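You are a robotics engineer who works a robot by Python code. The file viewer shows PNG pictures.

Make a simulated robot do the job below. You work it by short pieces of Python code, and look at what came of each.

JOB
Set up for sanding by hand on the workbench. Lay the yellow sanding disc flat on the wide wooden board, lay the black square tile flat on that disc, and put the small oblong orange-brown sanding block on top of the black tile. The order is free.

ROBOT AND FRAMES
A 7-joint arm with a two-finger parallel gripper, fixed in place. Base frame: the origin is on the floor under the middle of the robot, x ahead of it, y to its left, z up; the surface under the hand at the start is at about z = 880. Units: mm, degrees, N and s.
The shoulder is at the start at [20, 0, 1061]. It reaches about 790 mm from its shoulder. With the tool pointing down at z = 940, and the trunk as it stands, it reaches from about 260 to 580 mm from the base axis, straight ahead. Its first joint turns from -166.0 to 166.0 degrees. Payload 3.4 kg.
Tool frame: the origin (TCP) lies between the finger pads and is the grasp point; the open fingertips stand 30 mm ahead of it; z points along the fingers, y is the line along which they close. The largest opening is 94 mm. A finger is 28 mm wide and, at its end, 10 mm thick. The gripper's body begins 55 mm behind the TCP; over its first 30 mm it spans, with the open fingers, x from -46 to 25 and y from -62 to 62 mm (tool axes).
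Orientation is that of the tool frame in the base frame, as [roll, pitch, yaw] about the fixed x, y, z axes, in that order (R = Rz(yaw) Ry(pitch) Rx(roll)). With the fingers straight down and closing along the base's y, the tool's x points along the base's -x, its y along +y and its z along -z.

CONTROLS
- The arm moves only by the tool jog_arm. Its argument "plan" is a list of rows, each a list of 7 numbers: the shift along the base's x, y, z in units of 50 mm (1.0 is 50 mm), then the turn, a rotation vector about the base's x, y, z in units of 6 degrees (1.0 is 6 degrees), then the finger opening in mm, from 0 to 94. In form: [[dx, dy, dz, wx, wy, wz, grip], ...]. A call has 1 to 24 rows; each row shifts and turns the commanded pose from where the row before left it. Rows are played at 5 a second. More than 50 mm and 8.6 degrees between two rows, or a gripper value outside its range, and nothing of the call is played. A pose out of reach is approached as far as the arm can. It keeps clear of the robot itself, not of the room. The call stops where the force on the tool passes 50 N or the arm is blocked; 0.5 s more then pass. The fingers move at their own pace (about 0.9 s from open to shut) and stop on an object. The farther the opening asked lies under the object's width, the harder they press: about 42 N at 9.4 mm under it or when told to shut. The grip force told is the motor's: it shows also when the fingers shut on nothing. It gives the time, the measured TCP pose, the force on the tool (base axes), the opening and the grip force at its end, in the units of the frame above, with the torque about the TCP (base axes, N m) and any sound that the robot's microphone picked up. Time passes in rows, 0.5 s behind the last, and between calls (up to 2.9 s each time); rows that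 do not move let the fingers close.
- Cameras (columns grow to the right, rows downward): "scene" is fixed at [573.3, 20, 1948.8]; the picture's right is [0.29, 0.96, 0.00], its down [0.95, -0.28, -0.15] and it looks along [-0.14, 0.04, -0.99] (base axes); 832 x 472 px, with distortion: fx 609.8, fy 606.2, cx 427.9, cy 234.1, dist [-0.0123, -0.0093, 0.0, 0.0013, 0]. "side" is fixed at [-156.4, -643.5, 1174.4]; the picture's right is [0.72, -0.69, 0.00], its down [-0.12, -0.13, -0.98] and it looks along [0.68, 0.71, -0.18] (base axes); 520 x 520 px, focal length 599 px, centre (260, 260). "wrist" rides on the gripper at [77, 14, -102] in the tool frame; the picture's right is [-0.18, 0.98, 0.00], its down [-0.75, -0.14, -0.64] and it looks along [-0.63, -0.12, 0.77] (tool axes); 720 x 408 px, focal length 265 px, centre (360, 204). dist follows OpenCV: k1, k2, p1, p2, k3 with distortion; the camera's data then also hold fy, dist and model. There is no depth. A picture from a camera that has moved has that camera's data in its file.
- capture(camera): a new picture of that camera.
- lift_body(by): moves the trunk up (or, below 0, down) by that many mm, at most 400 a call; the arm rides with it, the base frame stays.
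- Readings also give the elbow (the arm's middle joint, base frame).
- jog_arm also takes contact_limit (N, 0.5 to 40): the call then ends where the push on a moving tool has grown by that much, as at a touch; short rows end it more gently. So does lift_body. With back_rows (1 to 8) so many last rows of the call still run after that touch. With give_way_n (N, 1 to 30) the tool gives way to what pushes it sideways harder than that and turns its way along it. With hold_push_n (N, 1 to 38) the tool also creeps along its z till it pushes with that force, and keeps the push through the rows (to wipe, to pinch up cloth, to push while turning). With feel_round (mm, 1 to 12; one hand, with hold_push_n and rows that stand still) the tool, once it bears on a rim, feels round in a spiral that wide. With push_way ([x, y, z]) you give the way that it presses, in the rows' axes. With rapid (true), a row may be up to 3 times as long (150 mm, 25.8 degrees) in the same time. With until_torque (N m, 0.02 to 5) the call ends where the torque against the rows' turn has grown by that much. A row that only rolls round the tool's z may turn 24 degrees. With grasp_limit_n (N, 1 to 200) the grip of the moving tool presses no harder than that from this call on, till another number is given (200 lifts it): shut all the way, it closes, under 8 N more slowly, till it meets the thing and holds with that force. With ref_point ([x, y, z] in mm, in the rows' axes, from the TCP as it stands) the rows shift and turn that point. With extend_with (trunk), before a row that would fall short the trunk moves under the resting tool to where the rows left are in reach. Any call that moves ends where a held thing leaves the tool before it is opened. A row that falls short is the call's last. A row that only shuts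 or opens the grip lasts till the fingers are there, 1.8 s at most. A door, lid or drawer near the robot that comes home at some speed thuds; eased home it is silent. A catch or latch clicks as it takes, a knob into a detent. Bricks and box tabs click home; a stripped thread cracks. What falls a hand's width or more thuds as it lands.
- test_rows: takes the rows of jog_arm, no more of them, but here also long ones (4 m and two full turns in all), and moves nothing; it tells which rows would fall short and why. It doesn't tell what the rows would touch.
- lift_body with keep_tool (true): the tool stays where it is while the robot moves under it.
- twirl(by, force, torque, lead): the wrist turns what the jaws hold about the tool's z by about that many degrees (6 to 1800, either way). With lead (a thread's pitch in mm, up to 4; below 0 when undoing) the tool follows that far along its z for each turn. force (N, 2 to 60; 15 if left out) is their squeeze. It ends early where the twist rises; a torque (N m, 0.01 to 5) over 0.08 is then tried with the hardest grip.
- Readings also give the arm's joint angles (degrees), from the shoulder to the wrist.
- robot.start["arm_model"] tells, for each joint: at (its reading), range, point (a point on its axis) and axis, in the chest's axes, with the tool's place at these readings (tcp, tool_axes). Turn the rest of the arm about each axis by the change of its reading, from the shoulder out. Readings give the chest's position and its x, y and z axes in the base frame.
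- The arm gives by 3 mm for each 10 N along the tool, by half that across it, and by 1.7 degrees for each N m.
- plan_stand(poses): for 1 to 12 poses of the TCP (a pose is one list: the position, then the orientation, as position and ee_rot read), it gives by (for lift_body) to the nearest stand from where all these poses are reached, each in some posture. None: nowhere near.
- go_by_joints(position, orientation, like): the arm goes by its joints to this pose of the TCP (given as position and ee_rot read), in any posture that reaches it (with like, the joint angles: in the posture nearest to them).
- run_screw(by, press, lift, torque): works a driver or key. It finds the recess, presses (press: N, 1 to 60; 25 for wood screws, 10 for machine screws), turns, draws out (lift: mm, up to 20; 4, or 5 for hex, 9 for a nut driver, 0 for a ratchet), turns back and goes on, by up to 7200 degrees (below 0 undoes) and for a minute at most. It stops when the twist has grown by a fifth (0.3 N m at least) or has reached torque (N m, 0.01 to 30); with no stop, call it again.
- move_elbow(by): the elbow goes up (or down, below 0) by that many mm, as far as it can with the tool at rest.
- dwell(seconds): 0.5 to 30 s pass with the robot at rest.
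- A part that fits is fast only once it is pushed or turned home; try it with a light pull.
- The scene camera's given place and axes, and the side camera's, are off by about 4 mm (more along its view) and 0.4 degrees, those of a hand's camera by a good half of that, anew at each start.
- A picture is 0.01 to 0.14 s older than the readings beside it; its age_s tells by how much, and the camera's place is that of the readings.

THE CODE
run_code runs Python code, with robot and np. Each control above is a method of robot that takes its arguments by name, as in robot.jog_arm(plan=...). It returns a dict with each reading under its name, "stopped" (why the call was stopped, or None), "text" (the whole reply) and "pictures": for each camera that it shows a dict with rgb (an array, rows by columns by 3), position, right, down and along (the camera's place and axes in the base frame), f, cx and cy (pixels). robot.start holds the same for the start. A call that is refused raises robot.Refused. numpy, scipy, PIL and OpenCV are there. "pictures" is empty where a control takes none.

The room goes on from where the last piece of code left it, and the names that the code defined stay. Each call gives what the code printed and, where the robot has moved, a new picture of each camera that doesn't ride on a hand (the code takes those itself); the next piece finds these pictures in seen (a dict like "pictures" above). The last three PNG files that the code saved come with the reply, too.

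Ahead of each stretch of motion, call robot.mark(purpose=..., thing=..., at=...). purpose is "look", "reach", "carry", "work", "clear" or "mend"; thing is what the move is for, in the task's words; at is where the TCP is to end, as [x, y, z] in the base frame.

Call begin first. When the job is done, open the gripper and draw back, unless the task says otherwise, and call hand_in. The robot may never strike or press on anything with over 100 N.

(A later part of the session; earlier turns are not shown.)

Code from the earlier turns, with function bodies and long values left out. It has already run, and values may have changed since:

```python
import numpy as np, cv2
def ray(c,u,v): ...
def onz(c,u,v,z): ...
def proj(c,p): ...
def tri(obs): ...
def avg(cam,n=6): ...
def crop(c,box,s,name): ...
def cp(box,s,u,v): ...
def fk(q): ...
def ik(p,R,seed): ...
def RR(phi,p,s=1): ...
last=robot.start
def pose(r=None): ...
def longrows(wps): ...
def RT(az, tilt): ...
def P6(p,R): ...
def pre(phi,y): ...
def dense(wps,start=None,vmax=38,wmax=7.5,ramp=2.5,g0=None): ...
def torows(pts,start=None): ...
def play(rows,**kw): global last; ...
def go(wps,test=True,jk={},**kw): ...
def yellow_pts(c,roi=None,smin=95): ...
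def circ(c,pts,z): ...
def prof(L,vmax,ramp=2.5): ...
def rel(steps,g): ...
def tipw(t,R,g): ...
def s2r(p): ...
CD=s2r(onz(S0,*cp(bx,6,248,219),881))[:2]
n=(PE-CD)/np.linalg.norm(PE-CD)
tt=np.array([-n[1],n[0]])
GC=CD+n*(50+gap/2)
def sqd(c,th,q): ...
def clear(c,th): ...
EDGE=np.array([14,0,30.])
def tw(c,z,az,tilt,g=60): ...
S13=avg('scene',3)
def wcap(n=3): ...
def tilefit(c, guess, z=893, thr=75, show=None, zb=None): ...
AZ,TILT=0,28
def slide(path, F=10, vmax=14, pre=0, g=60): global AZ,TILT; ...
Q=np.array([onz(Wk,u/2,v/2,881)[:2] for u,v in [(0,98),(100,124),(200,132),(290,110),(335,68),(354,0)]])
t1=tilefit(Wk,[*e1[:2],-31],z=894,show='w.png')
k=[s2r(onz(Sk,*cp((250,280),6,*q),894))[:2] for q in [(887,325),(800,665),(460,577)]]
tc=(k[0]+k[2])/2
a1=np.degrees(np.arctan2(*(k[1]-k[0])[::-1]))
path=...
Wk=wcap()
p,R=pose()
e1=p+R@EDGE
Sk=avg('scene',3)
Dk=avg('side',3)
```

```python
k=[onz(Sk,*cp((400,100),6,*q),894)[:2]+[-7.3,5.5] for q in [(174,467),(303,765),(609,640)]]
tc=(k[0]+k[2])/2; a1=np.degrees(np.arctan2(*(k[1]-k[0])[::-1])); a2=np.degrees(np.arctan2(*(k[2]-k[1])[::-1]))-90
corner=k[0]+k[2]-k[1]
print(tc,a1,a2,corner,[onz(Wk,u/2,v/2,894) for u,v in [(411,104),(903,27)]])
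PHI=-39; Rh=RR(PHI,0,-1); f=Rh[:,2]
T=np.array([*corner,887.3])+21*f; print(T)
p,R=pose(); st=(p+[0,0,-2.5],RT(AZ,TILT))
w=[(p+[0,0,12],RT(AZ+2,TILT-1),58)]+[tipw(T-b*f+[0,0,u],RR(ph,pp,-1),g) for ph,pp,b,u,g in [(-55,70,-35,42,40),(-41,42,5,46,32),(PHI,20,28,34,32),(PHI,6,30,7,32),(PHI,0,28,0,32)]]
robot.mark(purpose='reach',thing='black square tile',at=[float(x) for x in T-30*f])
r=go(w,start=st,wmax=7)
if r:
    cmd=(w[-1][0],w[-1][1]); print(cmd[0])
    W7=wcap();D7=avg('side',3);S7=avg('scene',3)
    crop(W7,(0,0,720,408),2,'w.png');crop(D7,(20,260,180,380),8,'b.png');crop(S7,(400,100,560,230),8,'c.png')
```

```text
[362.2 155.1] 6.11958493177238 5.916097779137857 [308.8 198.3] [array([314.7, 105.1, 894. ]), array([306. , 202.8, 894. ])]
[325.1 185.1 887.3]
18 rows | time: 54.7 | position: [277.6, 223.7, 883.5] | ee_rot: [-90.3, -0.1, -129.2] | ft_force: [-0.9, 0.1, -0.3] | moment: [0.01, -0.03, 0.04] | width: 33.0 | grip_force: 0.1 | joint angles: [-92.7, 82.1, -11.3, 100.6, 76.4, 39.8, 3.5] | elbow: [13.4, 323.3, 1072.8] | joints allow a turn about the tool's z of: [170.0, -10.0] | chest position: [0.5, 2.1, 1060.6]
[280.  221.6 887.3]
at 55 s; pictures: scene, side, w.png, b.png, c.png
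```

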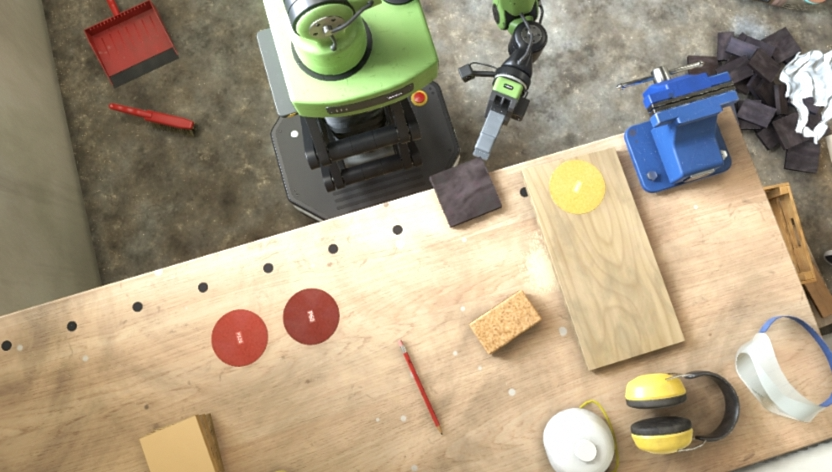

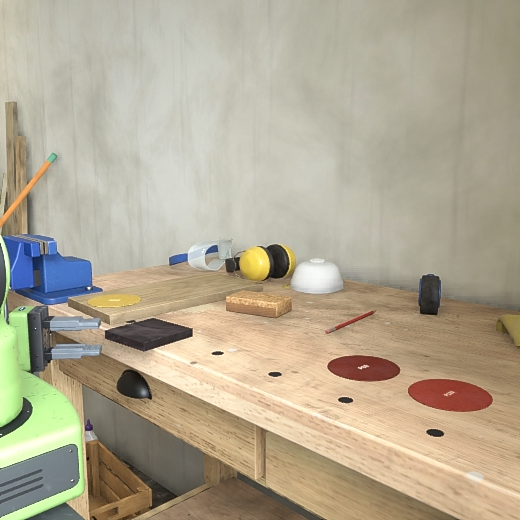

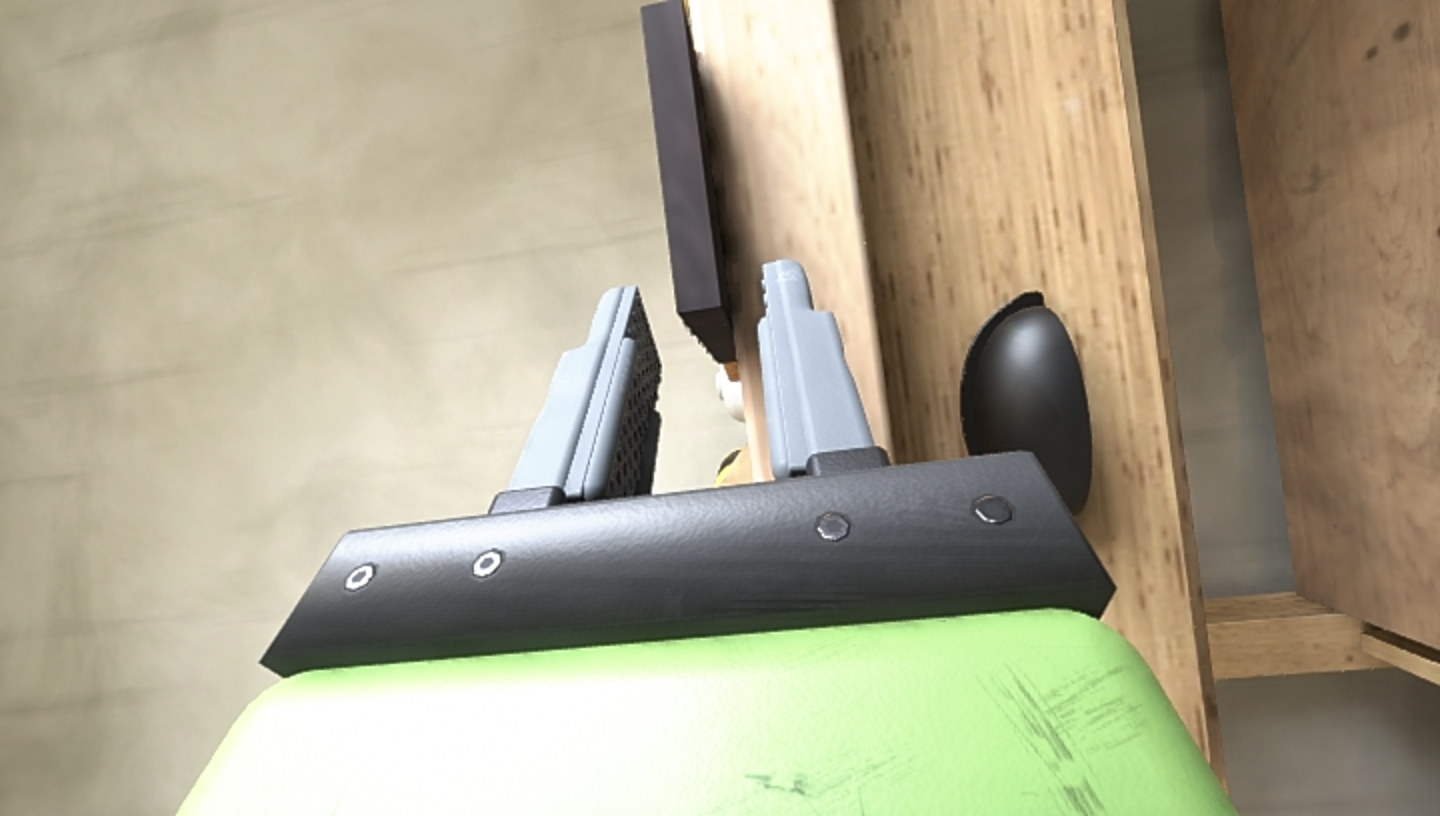

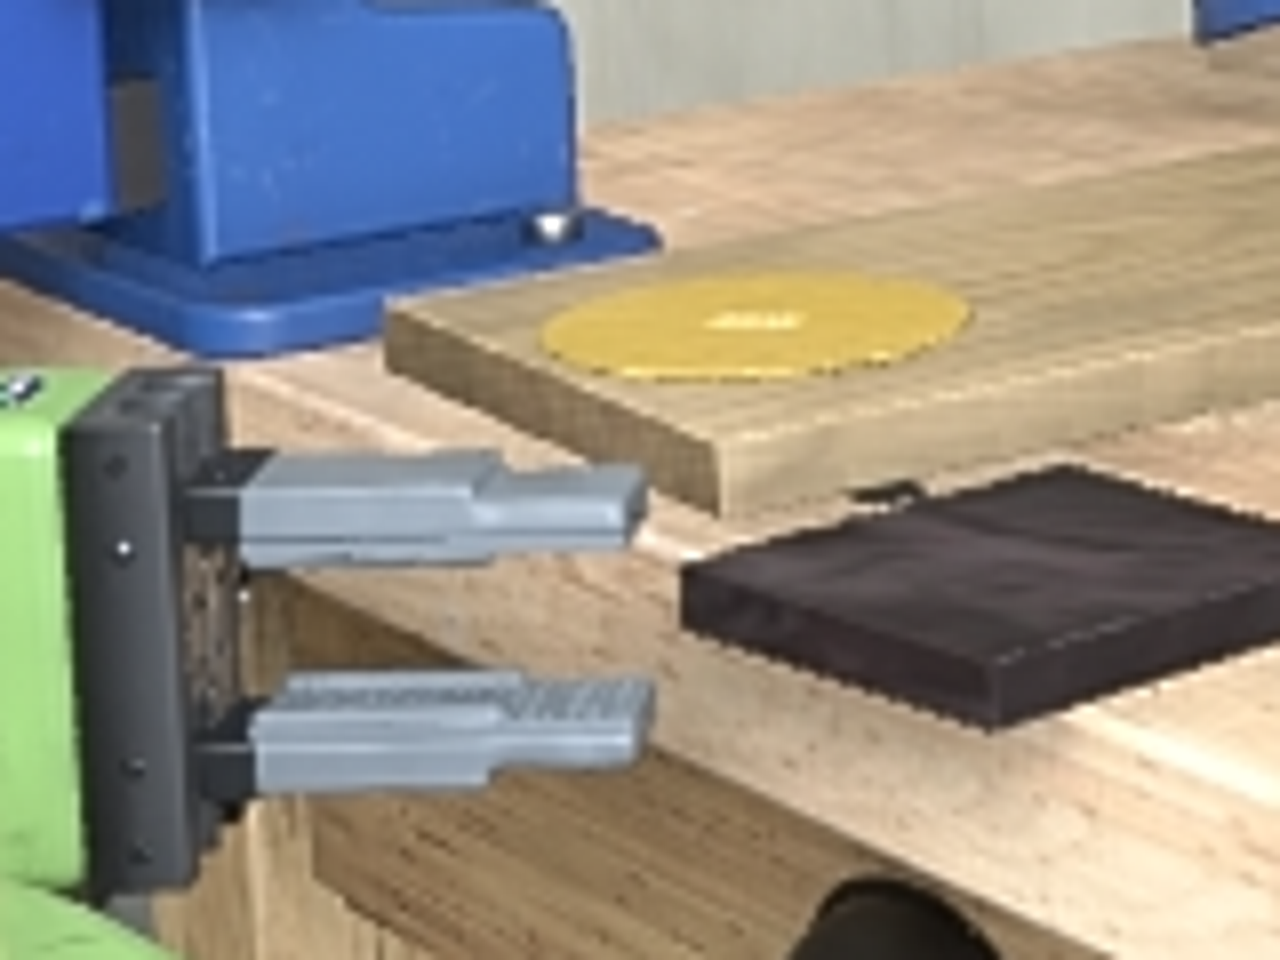

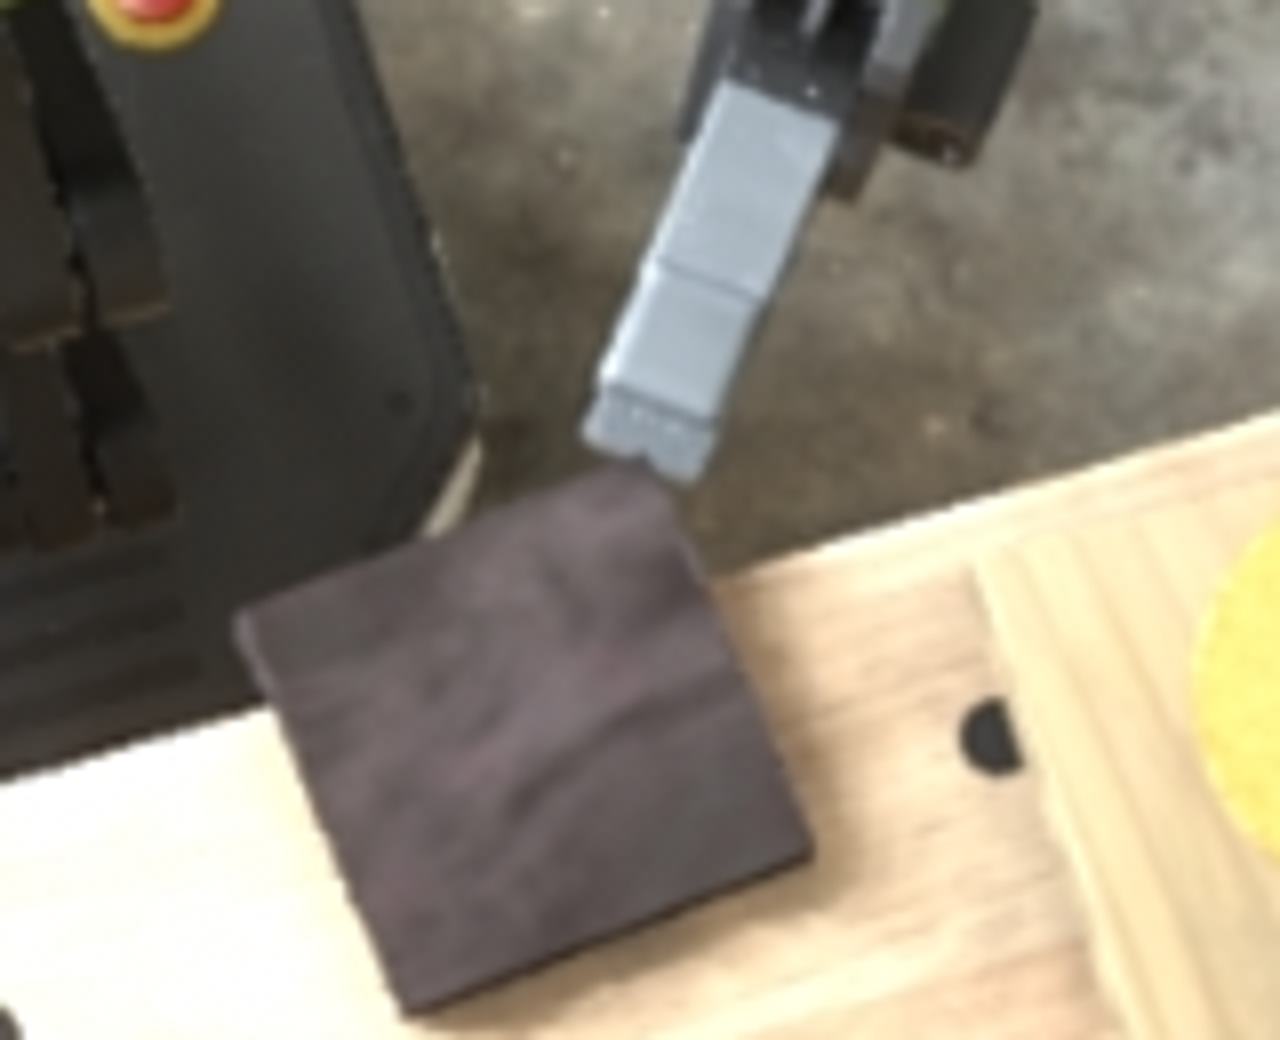

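```python
bx=(400,100)
a=np.array([onz(S7,*cp(bx,8,*q),867) for q in [(580,435),(697,482)]]); b=np.array([onz(S7,*cp(bx,8,*q),909.5) for q in [(600,380),(718,422)]])
tp=(a.mean(0)+b.mean(0))/2; cn=onz(S7,*cp(bx,8,640,453),894); print(a,b,tp,cn)
d=np.array([*(cn[:2]+22*f[:2]-tp[:2]),4.2]); print(d,'corner clearance',343.8-(a[1][0]+d[0]))
if 343.8-(a[1][0]+d[0])>2:
    play(rel([d*s for s in prof(np.linalg.norm(d),10,2)],32)+rel([(0,0,0)],0)*2)
    cmd=(cmd[0]+d,cmd[1])
W8=wcap();D8=avg('side',3);S8=avg('scene',3)
crop(W8,(0,0,720,408),2,'w.png');crop(D8,(20,260,180,380),8,'b.png');crop(S8,(400,100,560,230),8,'c.png')
```

```text
[[300.2 186.8 867. ]
 [318.5 209.1 867. ]] [[300.2 188.2 909.5]
 [316.8 210.2 909.5]] [308.9 198.5 888.2] [314.8 194.2 894. ]
[ 23.  -18.2   4.2] corner clearance 2.320154913987608
6 rows | time: 57.4 | position: [302.8, 205.2, 887.7] | ee_rot: [-90.4, -0.2, -129.2] | ft_force: [0.3, -0.1, 0.0] | mean force: [-0.07, -0.01, 0.2] | moment: [0.02, -0.05, 0.01] | width: 13.2 | grip_force: 42.4 | joint angles: [-93.0, 81.5, -18.0, 105.9, 66.7, 36.9, 8.5] | elbow: [13.0, 324.6, 1076.1] | joints allow a turn about the tool's z of: [160.0, -10.0] | chest position: [0.5, 2.1, 1061.1]
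at 57 s; pictures: scene, side, w.png, b.png, c.png
```

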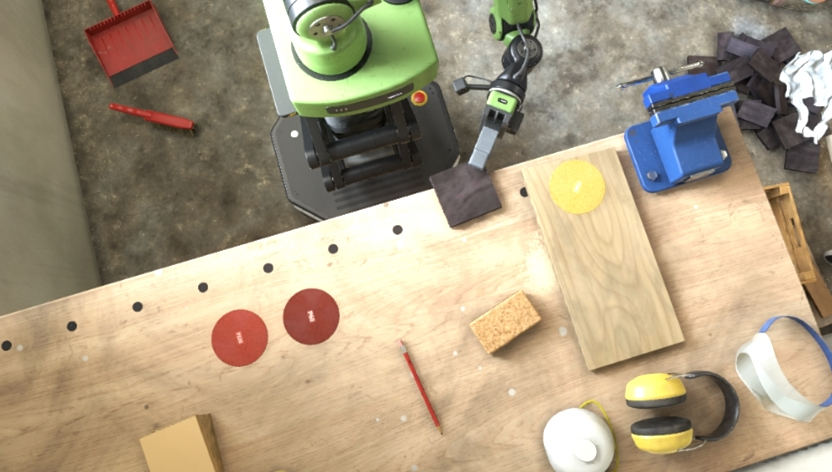

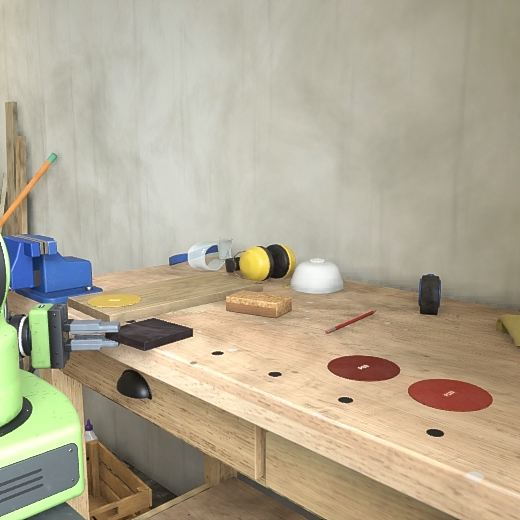

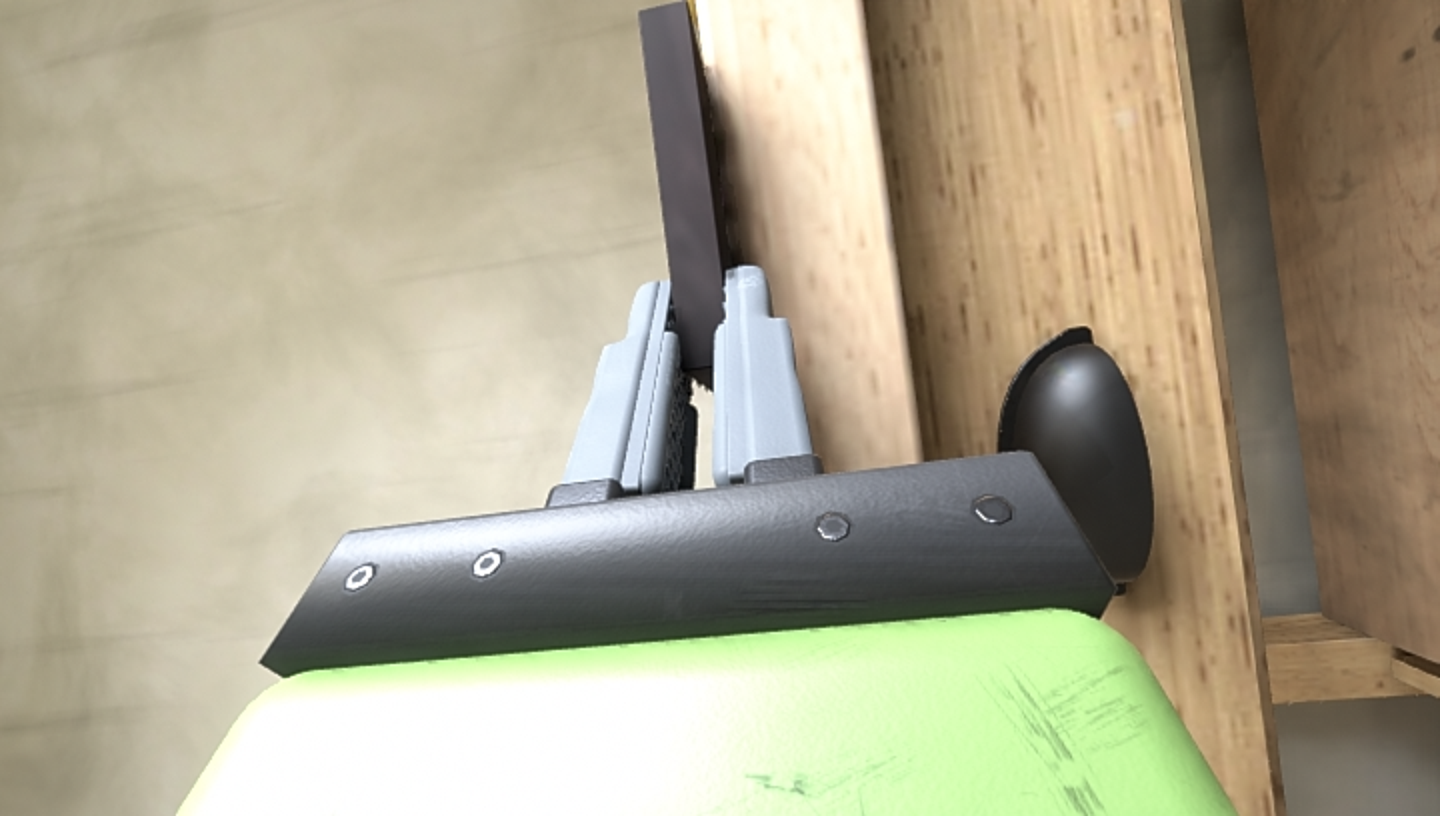

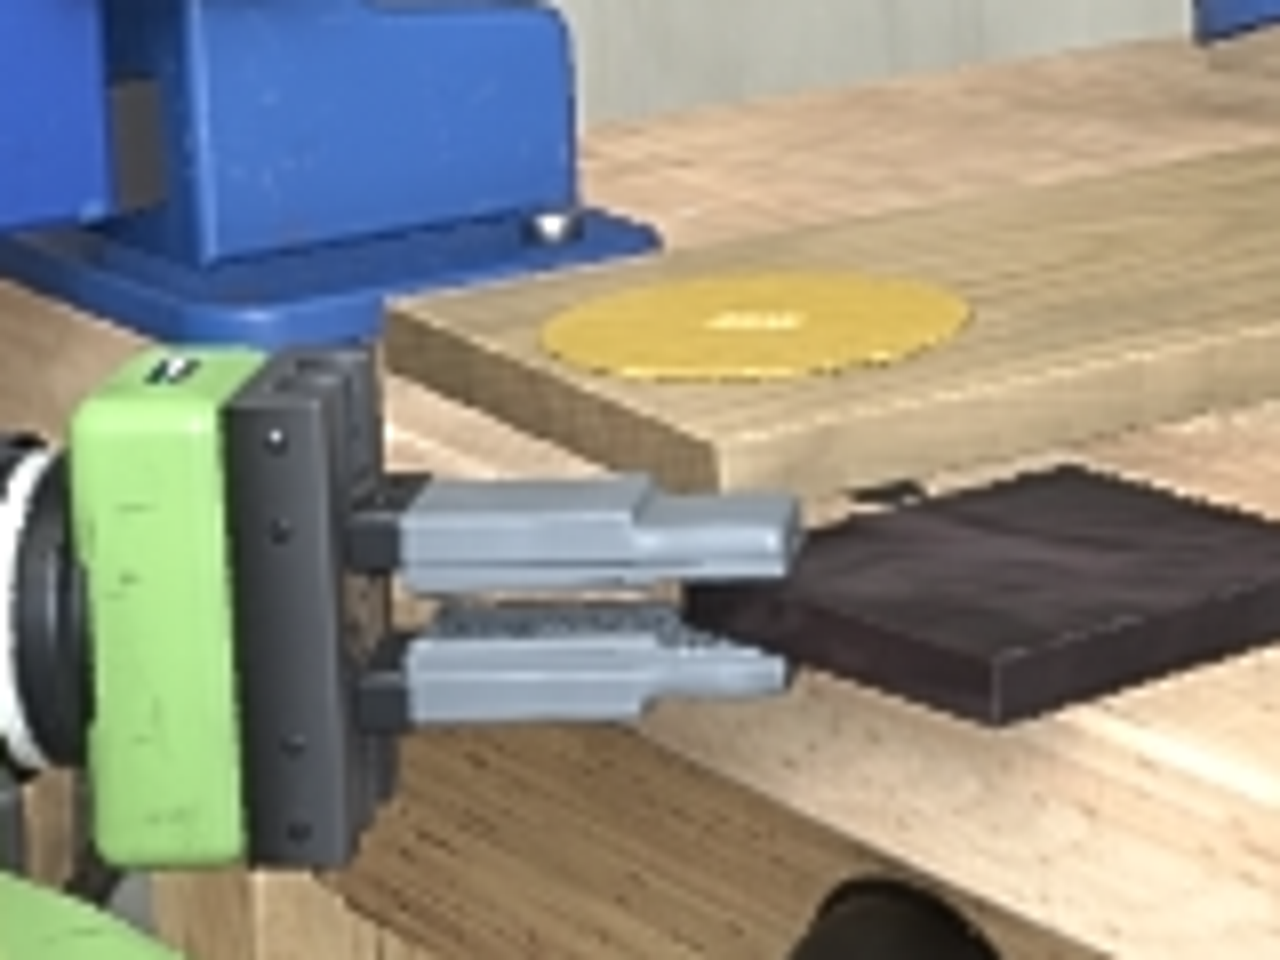

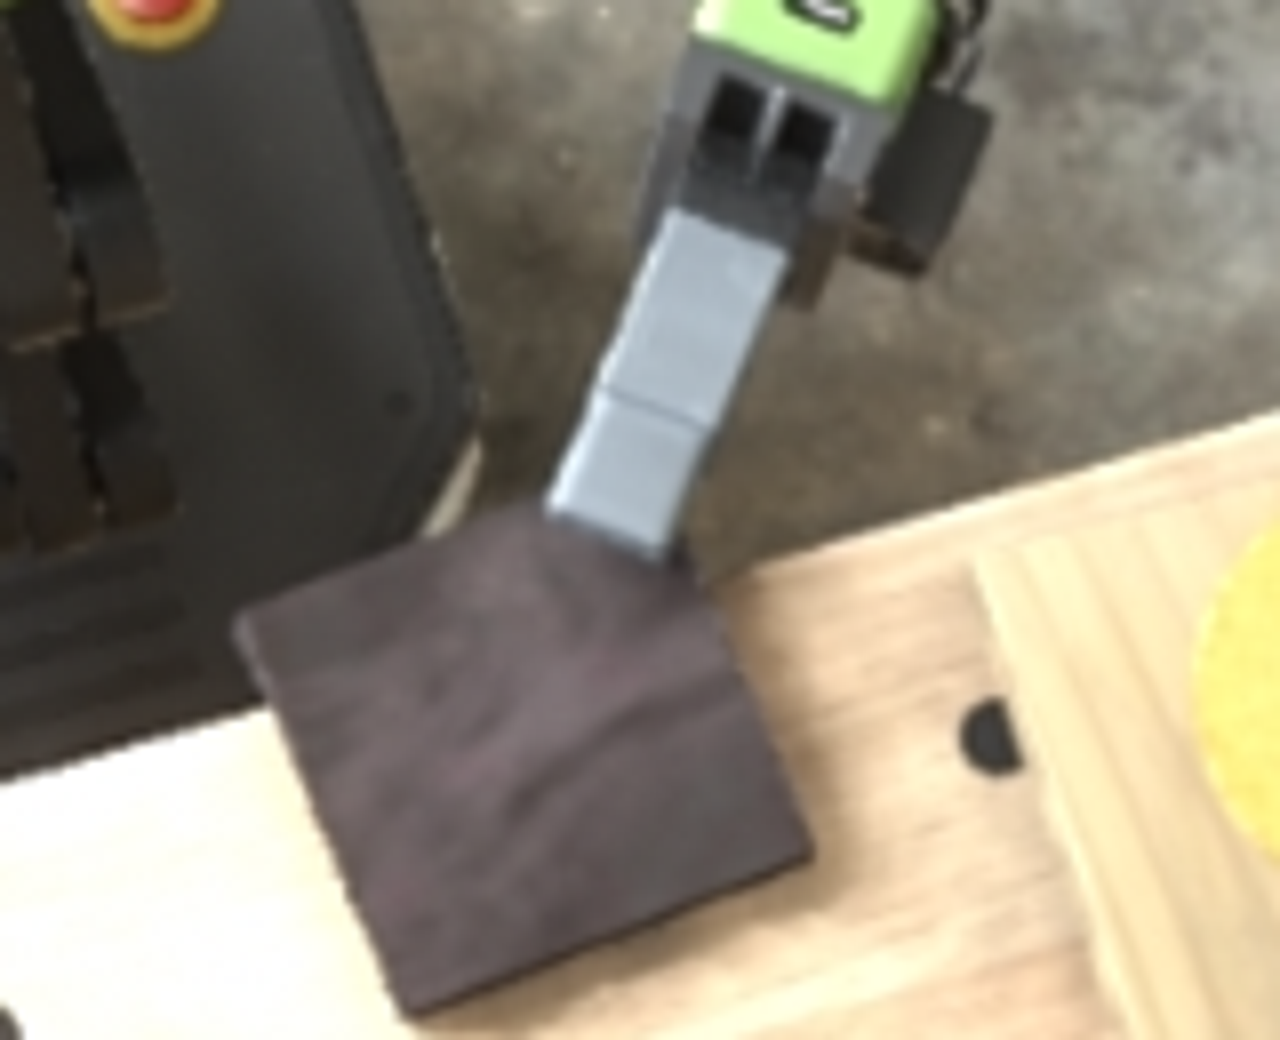

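```python
DCs=onz(S13,*cp((500,120),8,617,536),899.3); DC=DCs[:2]+[-7.3,7]; print(DCs,DC)
PB=-9; Rb=RR(PB,0,-1); fb=Rb[:,2]; TB=np.array([351.5,DC[1]-46.5*fb[1]+1,906.3])
p,R=pose(); st=(p,cmd[1]); tip=p+30*R[:,2]
robot.mark(purpose='carry',thing='black square tile',at=[float(x) for x in TB-30*fb])
w=[tipw(tip+[0,4,22],RR(-39,0,-1),0),tipw([333,225,926],RR(-33,0,-1),0),tipw([349,338,926],RR(-12,0,-1),0),tipw(TB+[0,0,12],Rb,0)]
r=go(w,start=st,vmax=26,wmax=5,g0=0)
cmd=(w[-1][0],w[-1][1]); print(cmd[0])
W9=wcap();D9=avg('side',3);S9=avg('scene',3)
crop(W9,(0,0,720,408),2,'w.png');crop(D9,(20,240,180,360),8,'b.png');crop(S9,(500,120,660,240),8,'c.png')
```

```text
[418.  340.6 899.3] [410.7 347.6]
9 rows | time: 59.6 | position: [321.1, 360.0, 917.9] | ee_rot: [-90.2, -0.3, -99.0] | ft_force: [-0.3, 0.4, -1.5] | moment: [-0.01, 0.09, 0.01] | width: 13.2 | grip_force: 42.2 | joint angles: [-93.5, 78.7, -13.2, 92.0, 78.8, 11.9, -9.6] | elbow: [7.2, 322.7, 1089.8] | joints allow a turn about the tool's z of: [180.0, 0.0] | chest position: [0.6, 2.4, 1060.1]
[321.9 360.5 918.3]
at 60 s; pictures: scene, side, w.png, b.png, c.png
```

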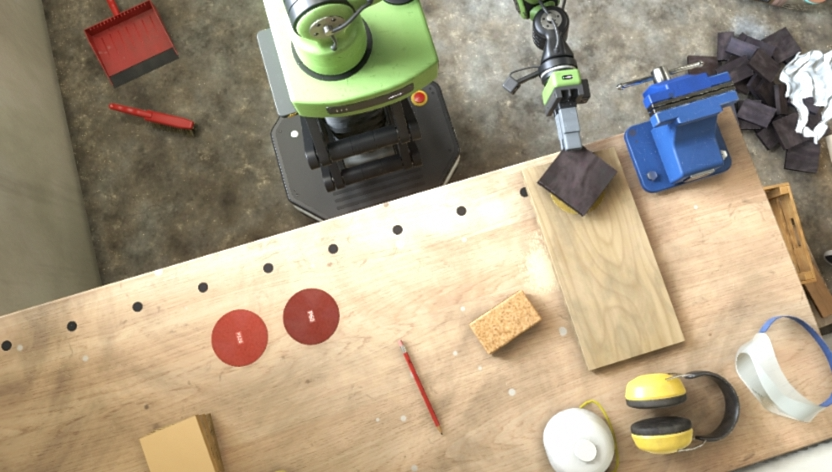

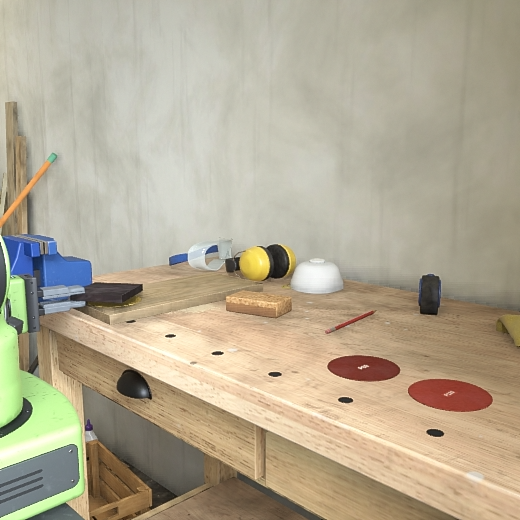

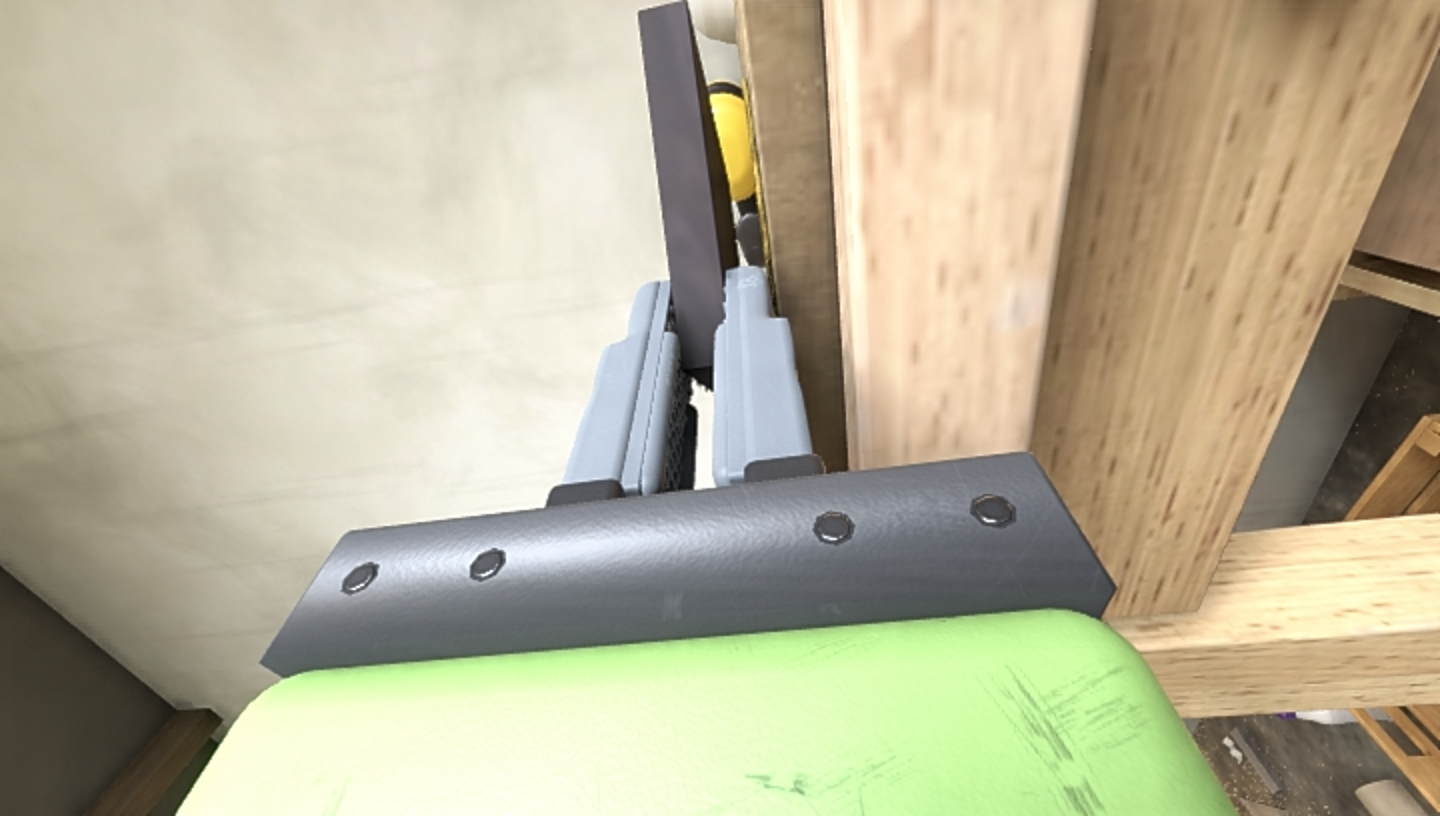

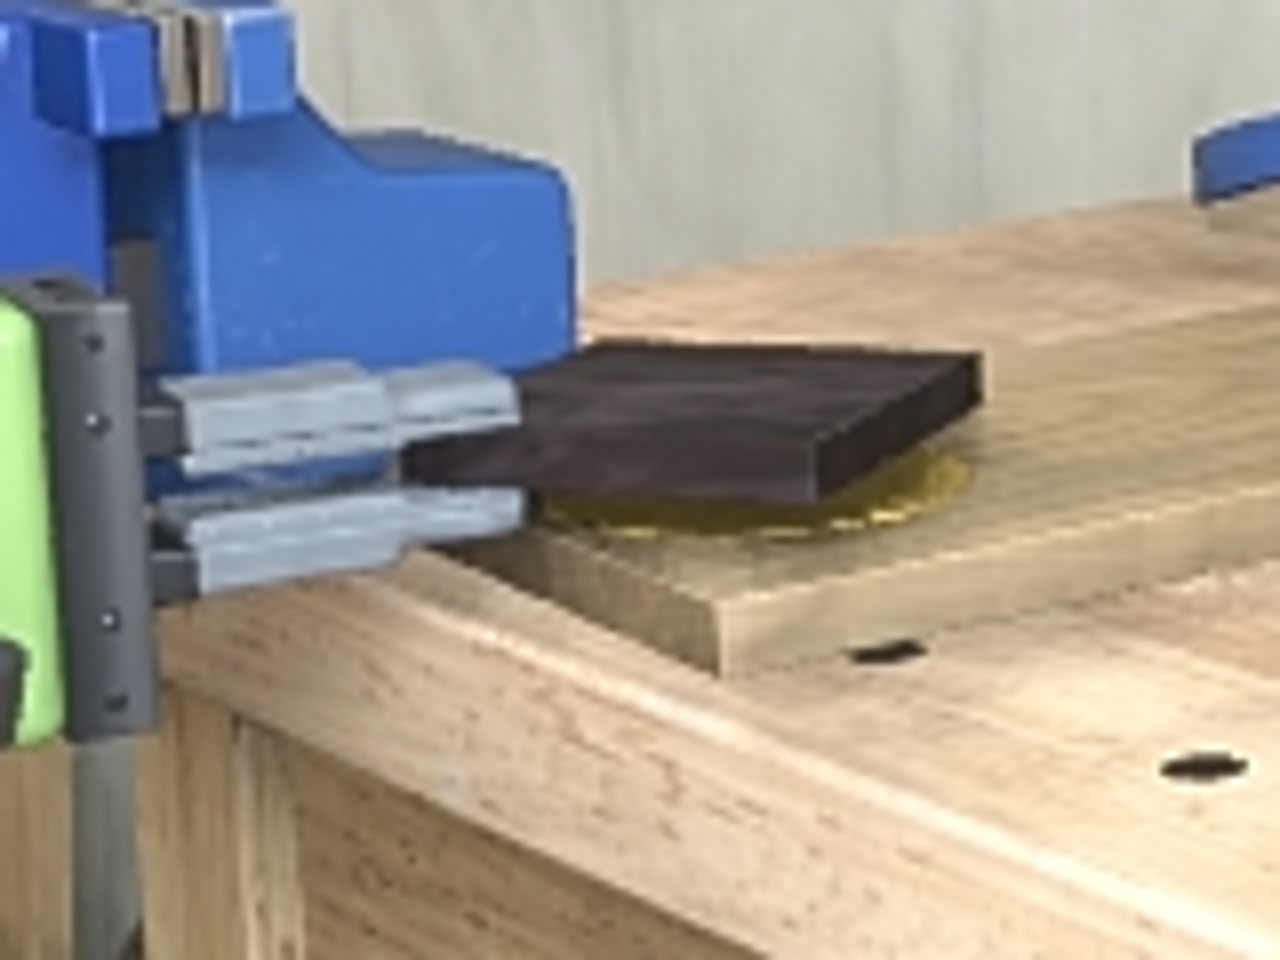

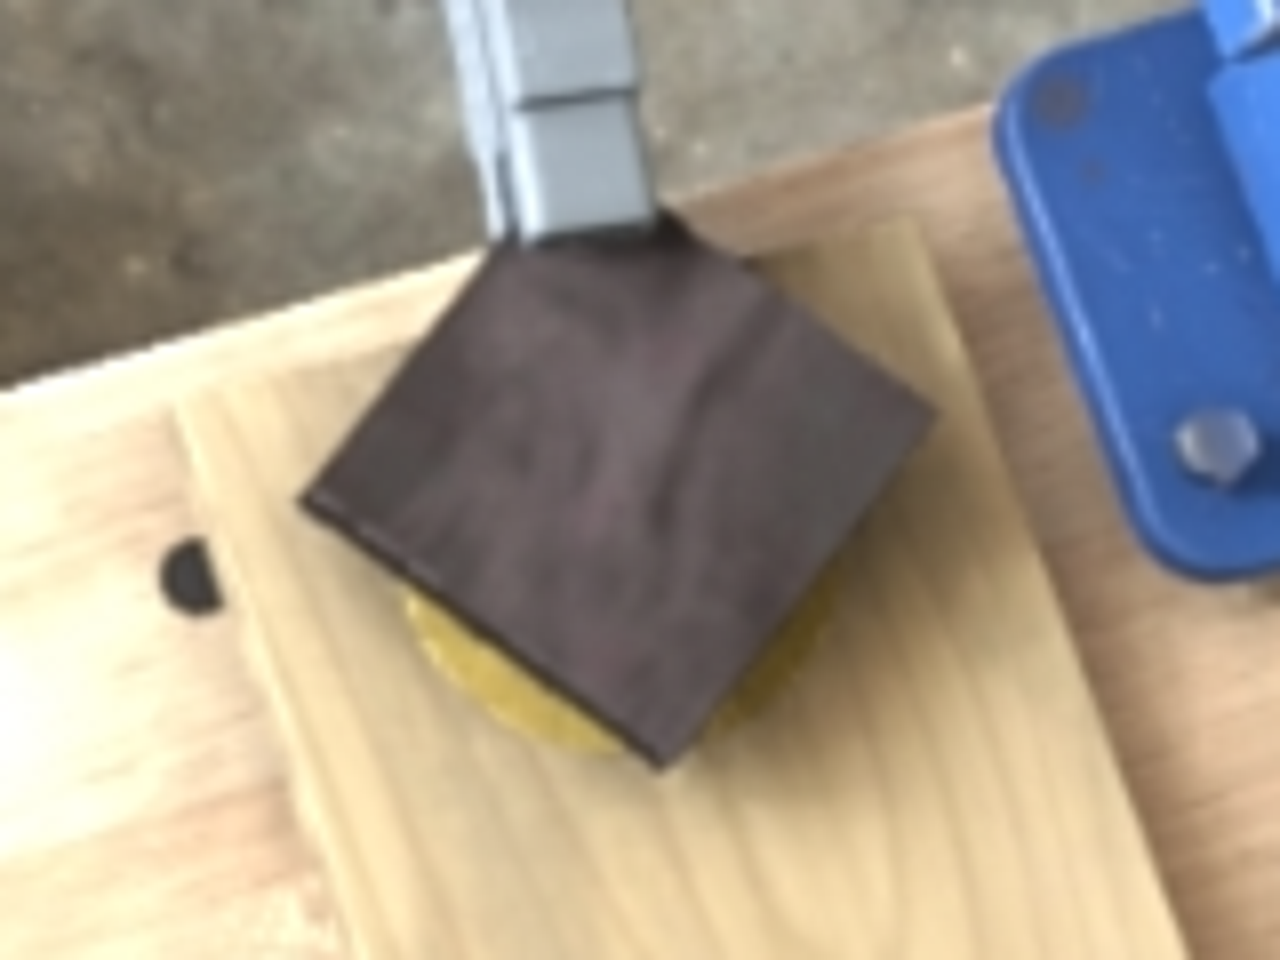

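```python
bx=(500,120)
k=[onz(S9,*cp(bx,8,*q),924.8) for q in [(308,490),(938,411),(672,757)]]; print((k[0]+k[1])/2,DCs,[onz(S9,*cp(bx,8,*q),925) for q in [(522,246),(650,228)]])
play(rel([(0.4,0,-3)]*3+[(0,0,-0.8)]*7,0),contact_limit=3)
W10=wcap();D10=avg('side',3)
crop(W10,(260,0,460,260),4,'w.png');crop(D10,(20,240,180,360),8,'b.png')
```

```text
[404.2 340.2 924.8] [418.  340.6 899.3] [array([354.6, 333.8, 925. ]), array([358.7, 361.7, 925. ])]
10 rows | time: 62.0 | position: [322.0, 359.8, 906.3] | ee_rot: [-89.4, 0.0, -99.1] | ft_force: [0.2, -0.4, 1.4] | moment: [-0.09, -0.11, -0.01] | width: 13.2 | grip_force: 41.8 | joint angles: [-93.3, 81.3, -13.4, 90.2, 79.0, 12.2, -8.6] | elbow: [10.7, 322.8, 1076.9] | joints allow a turn about the tool's z of: [180.0, 0.0] | chest position: [0.4, 2.1, 1060.1] | stopped in row 9: the force on the tool changed by as much as was asked; the commanded pose now lies on the row's line, as far along as the tool got
at 62 s; pictures: scene, side, w.png, b.png
```

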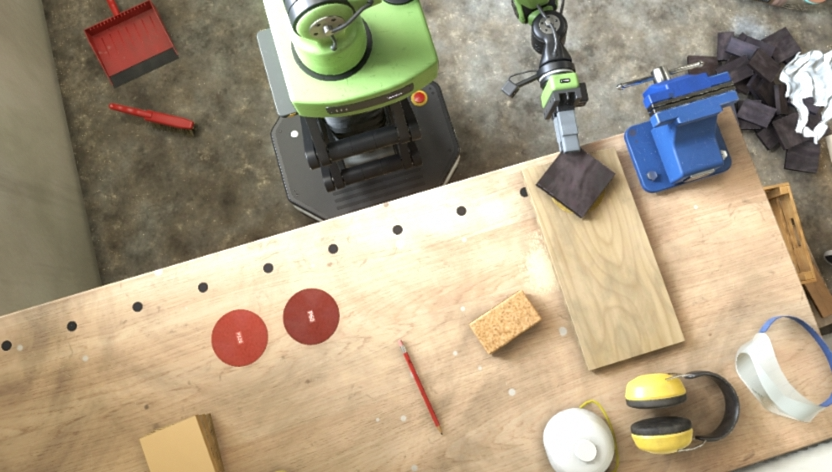

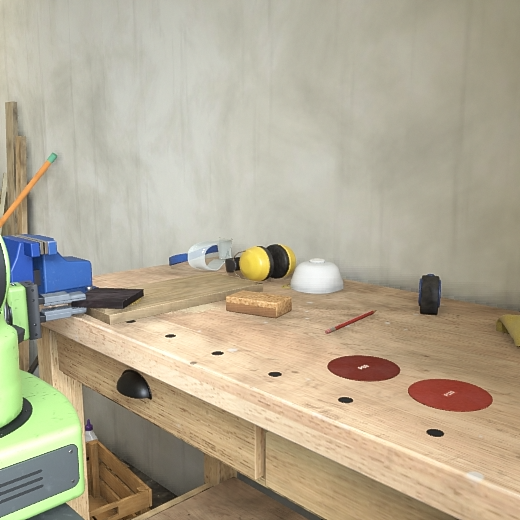

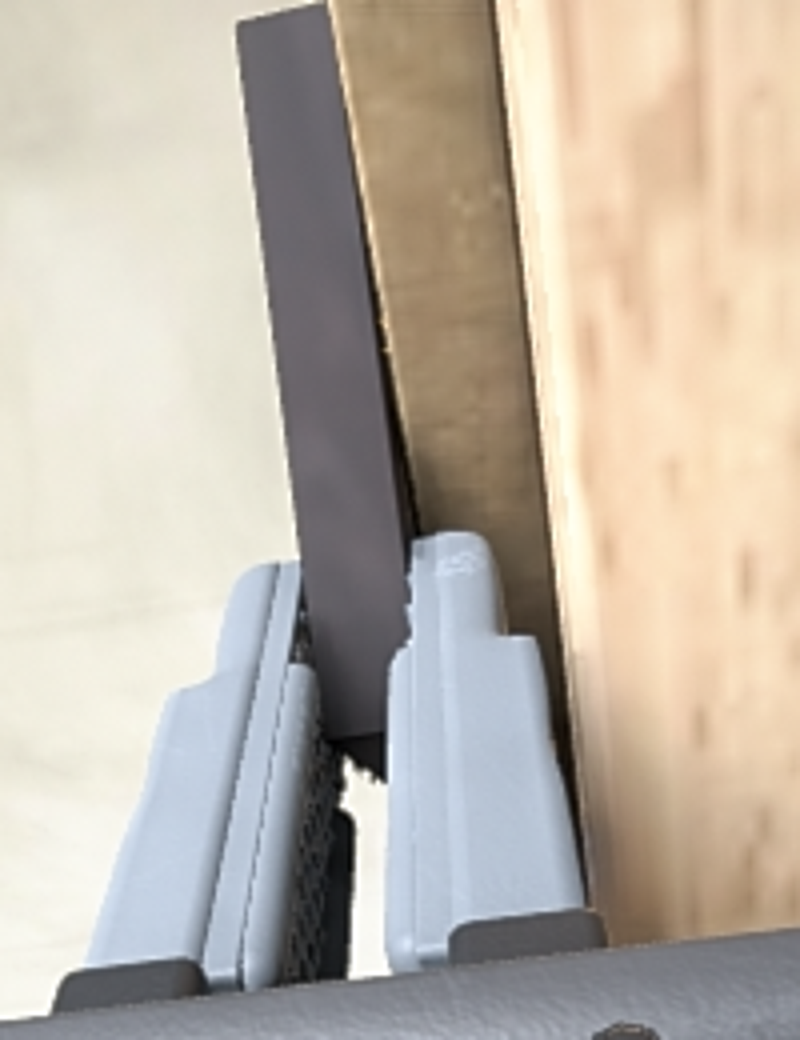

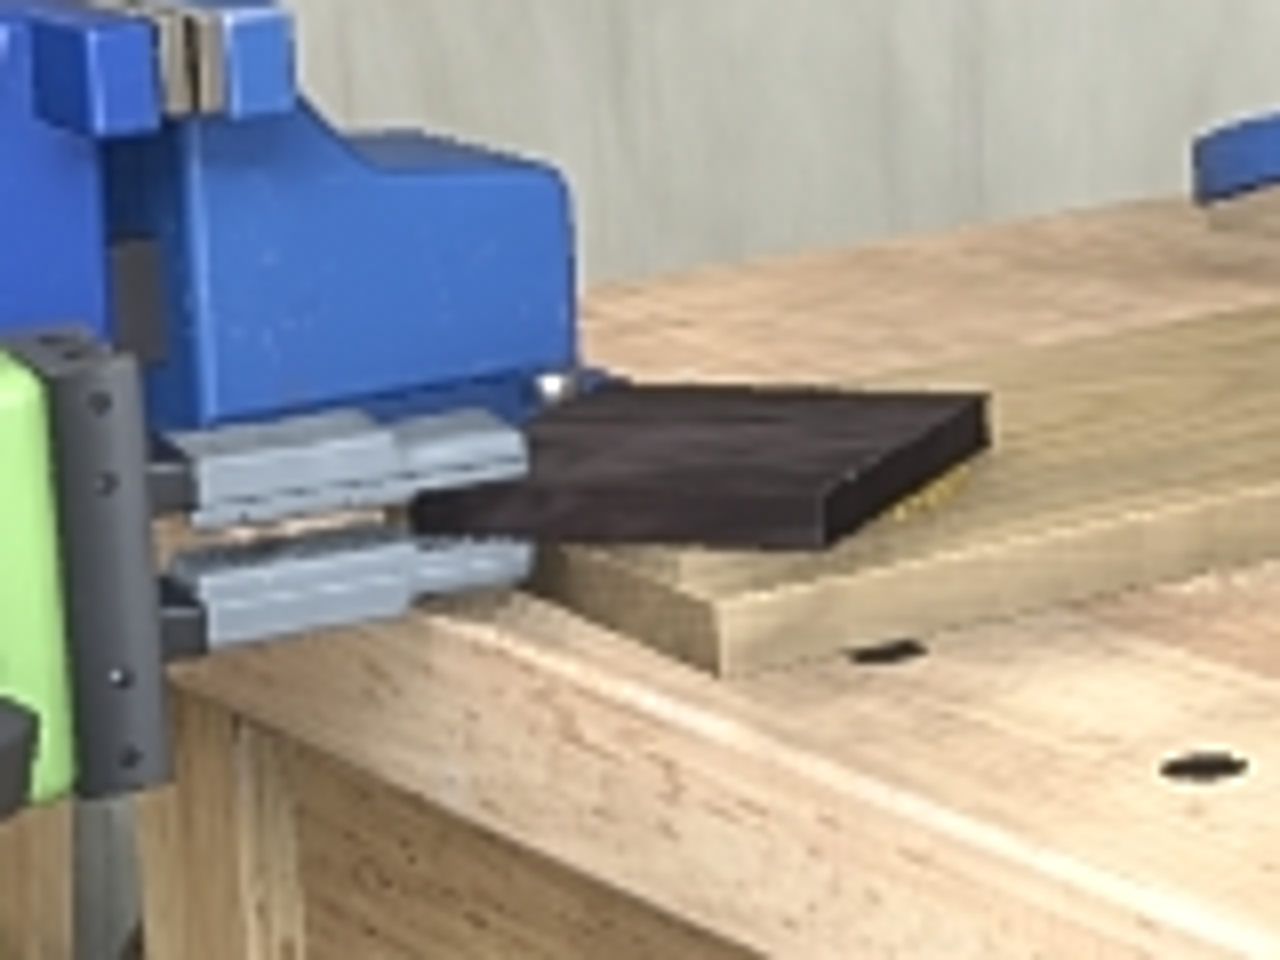

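```python
p,R=pose(); tip=p+30*fb; print(tip)
st=(p+[0,0,-0.2],Rb)
w=[tipw(tip-b*fb+[0,0,u],RR(ph,pp,-1),g) for b,u,pp,ph,g in [(6,0,4,-9,26),(12,0,10.5,-9,26),(18,0,17,-9,26),(26,1,25,-9,26),(30,16,36,-9,26),(20,37,52,-9,30),(-18,42,72,-8,60),(-50,16,90,-7,72)]]
w[-1]=(np.array([402.5,347,913.3+10+30.]),w[-1][1],72)
rows=torows(dense(w,start=st,wmax=6.5,g0=26),start=st)
t=robot.test_rows(plan=rows)['text']; print(len(rows),t)
if 'every row' in t:
    robot.mark(purpose='clear',thing='black square tile',at=[float(x) for x in p])
    play(rel([(0,0,0)],26))
    if last['width']>22:
        robot.mark(purpose='reach',thing='black square tile',at=[402,347,943])
        play(rows)
        cmd=(w[-1][0],w[-1][1])
W11=wcap();D11=avg('side',3);S11=avg('scene',3)
crop(W11,(0,0,720,408),2,'w.png');crop(D11,(20,240,180,360),8,'b.png');crop(S11,(500,120,660,240),8,'c.png')
```

```text
[351.6 355.1 906.3]
16 every row is in reach
1 rows | time: 62.9 | position: [321.6, 359.8, 905.4] | ee_rot: [-90.0, 0.2, -99.1] | ft_force: [0.6, 0.4, 0.8] | mean force: [0.4, 0.09, 0.89] | moment: [0.0, 0.04, 0.02] | width: 26.1 | grip_force: 0.1 | joint angles: [-93.4, 80.9, -13.1, 90.5, 78.8, 12.2, -8.7] | elbow: [8.7, 322.5, 1077.4] | joints allow a turn about the tool's z of: [180.0, 0.0] | chest position: [0.5, 2.3, 1060.1]
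16 rows | time: 66.8 | position: [403.6, 346.9, 953.5] | ee_rot: [-179.8, 0.1, -97.1] | ft_force: [-0.1, 0.3, -0.3] | moment: [-0.04, -0.03, 0.0] | width: 73.2 | grip_force: 0.0 | joint angles: [-40.9, 50.0, 4.9, 65.7, 8.7, 63.9, -46.6] | elbow: [218.7, 179.6, 1237.7] | joints allow a turn about the tool's z of: [290.0, -200.0] | chest position: [1.8, 1.4, 1059.1]
at 67 s; pictures: scene, side, w.png, b.png, c.png
```

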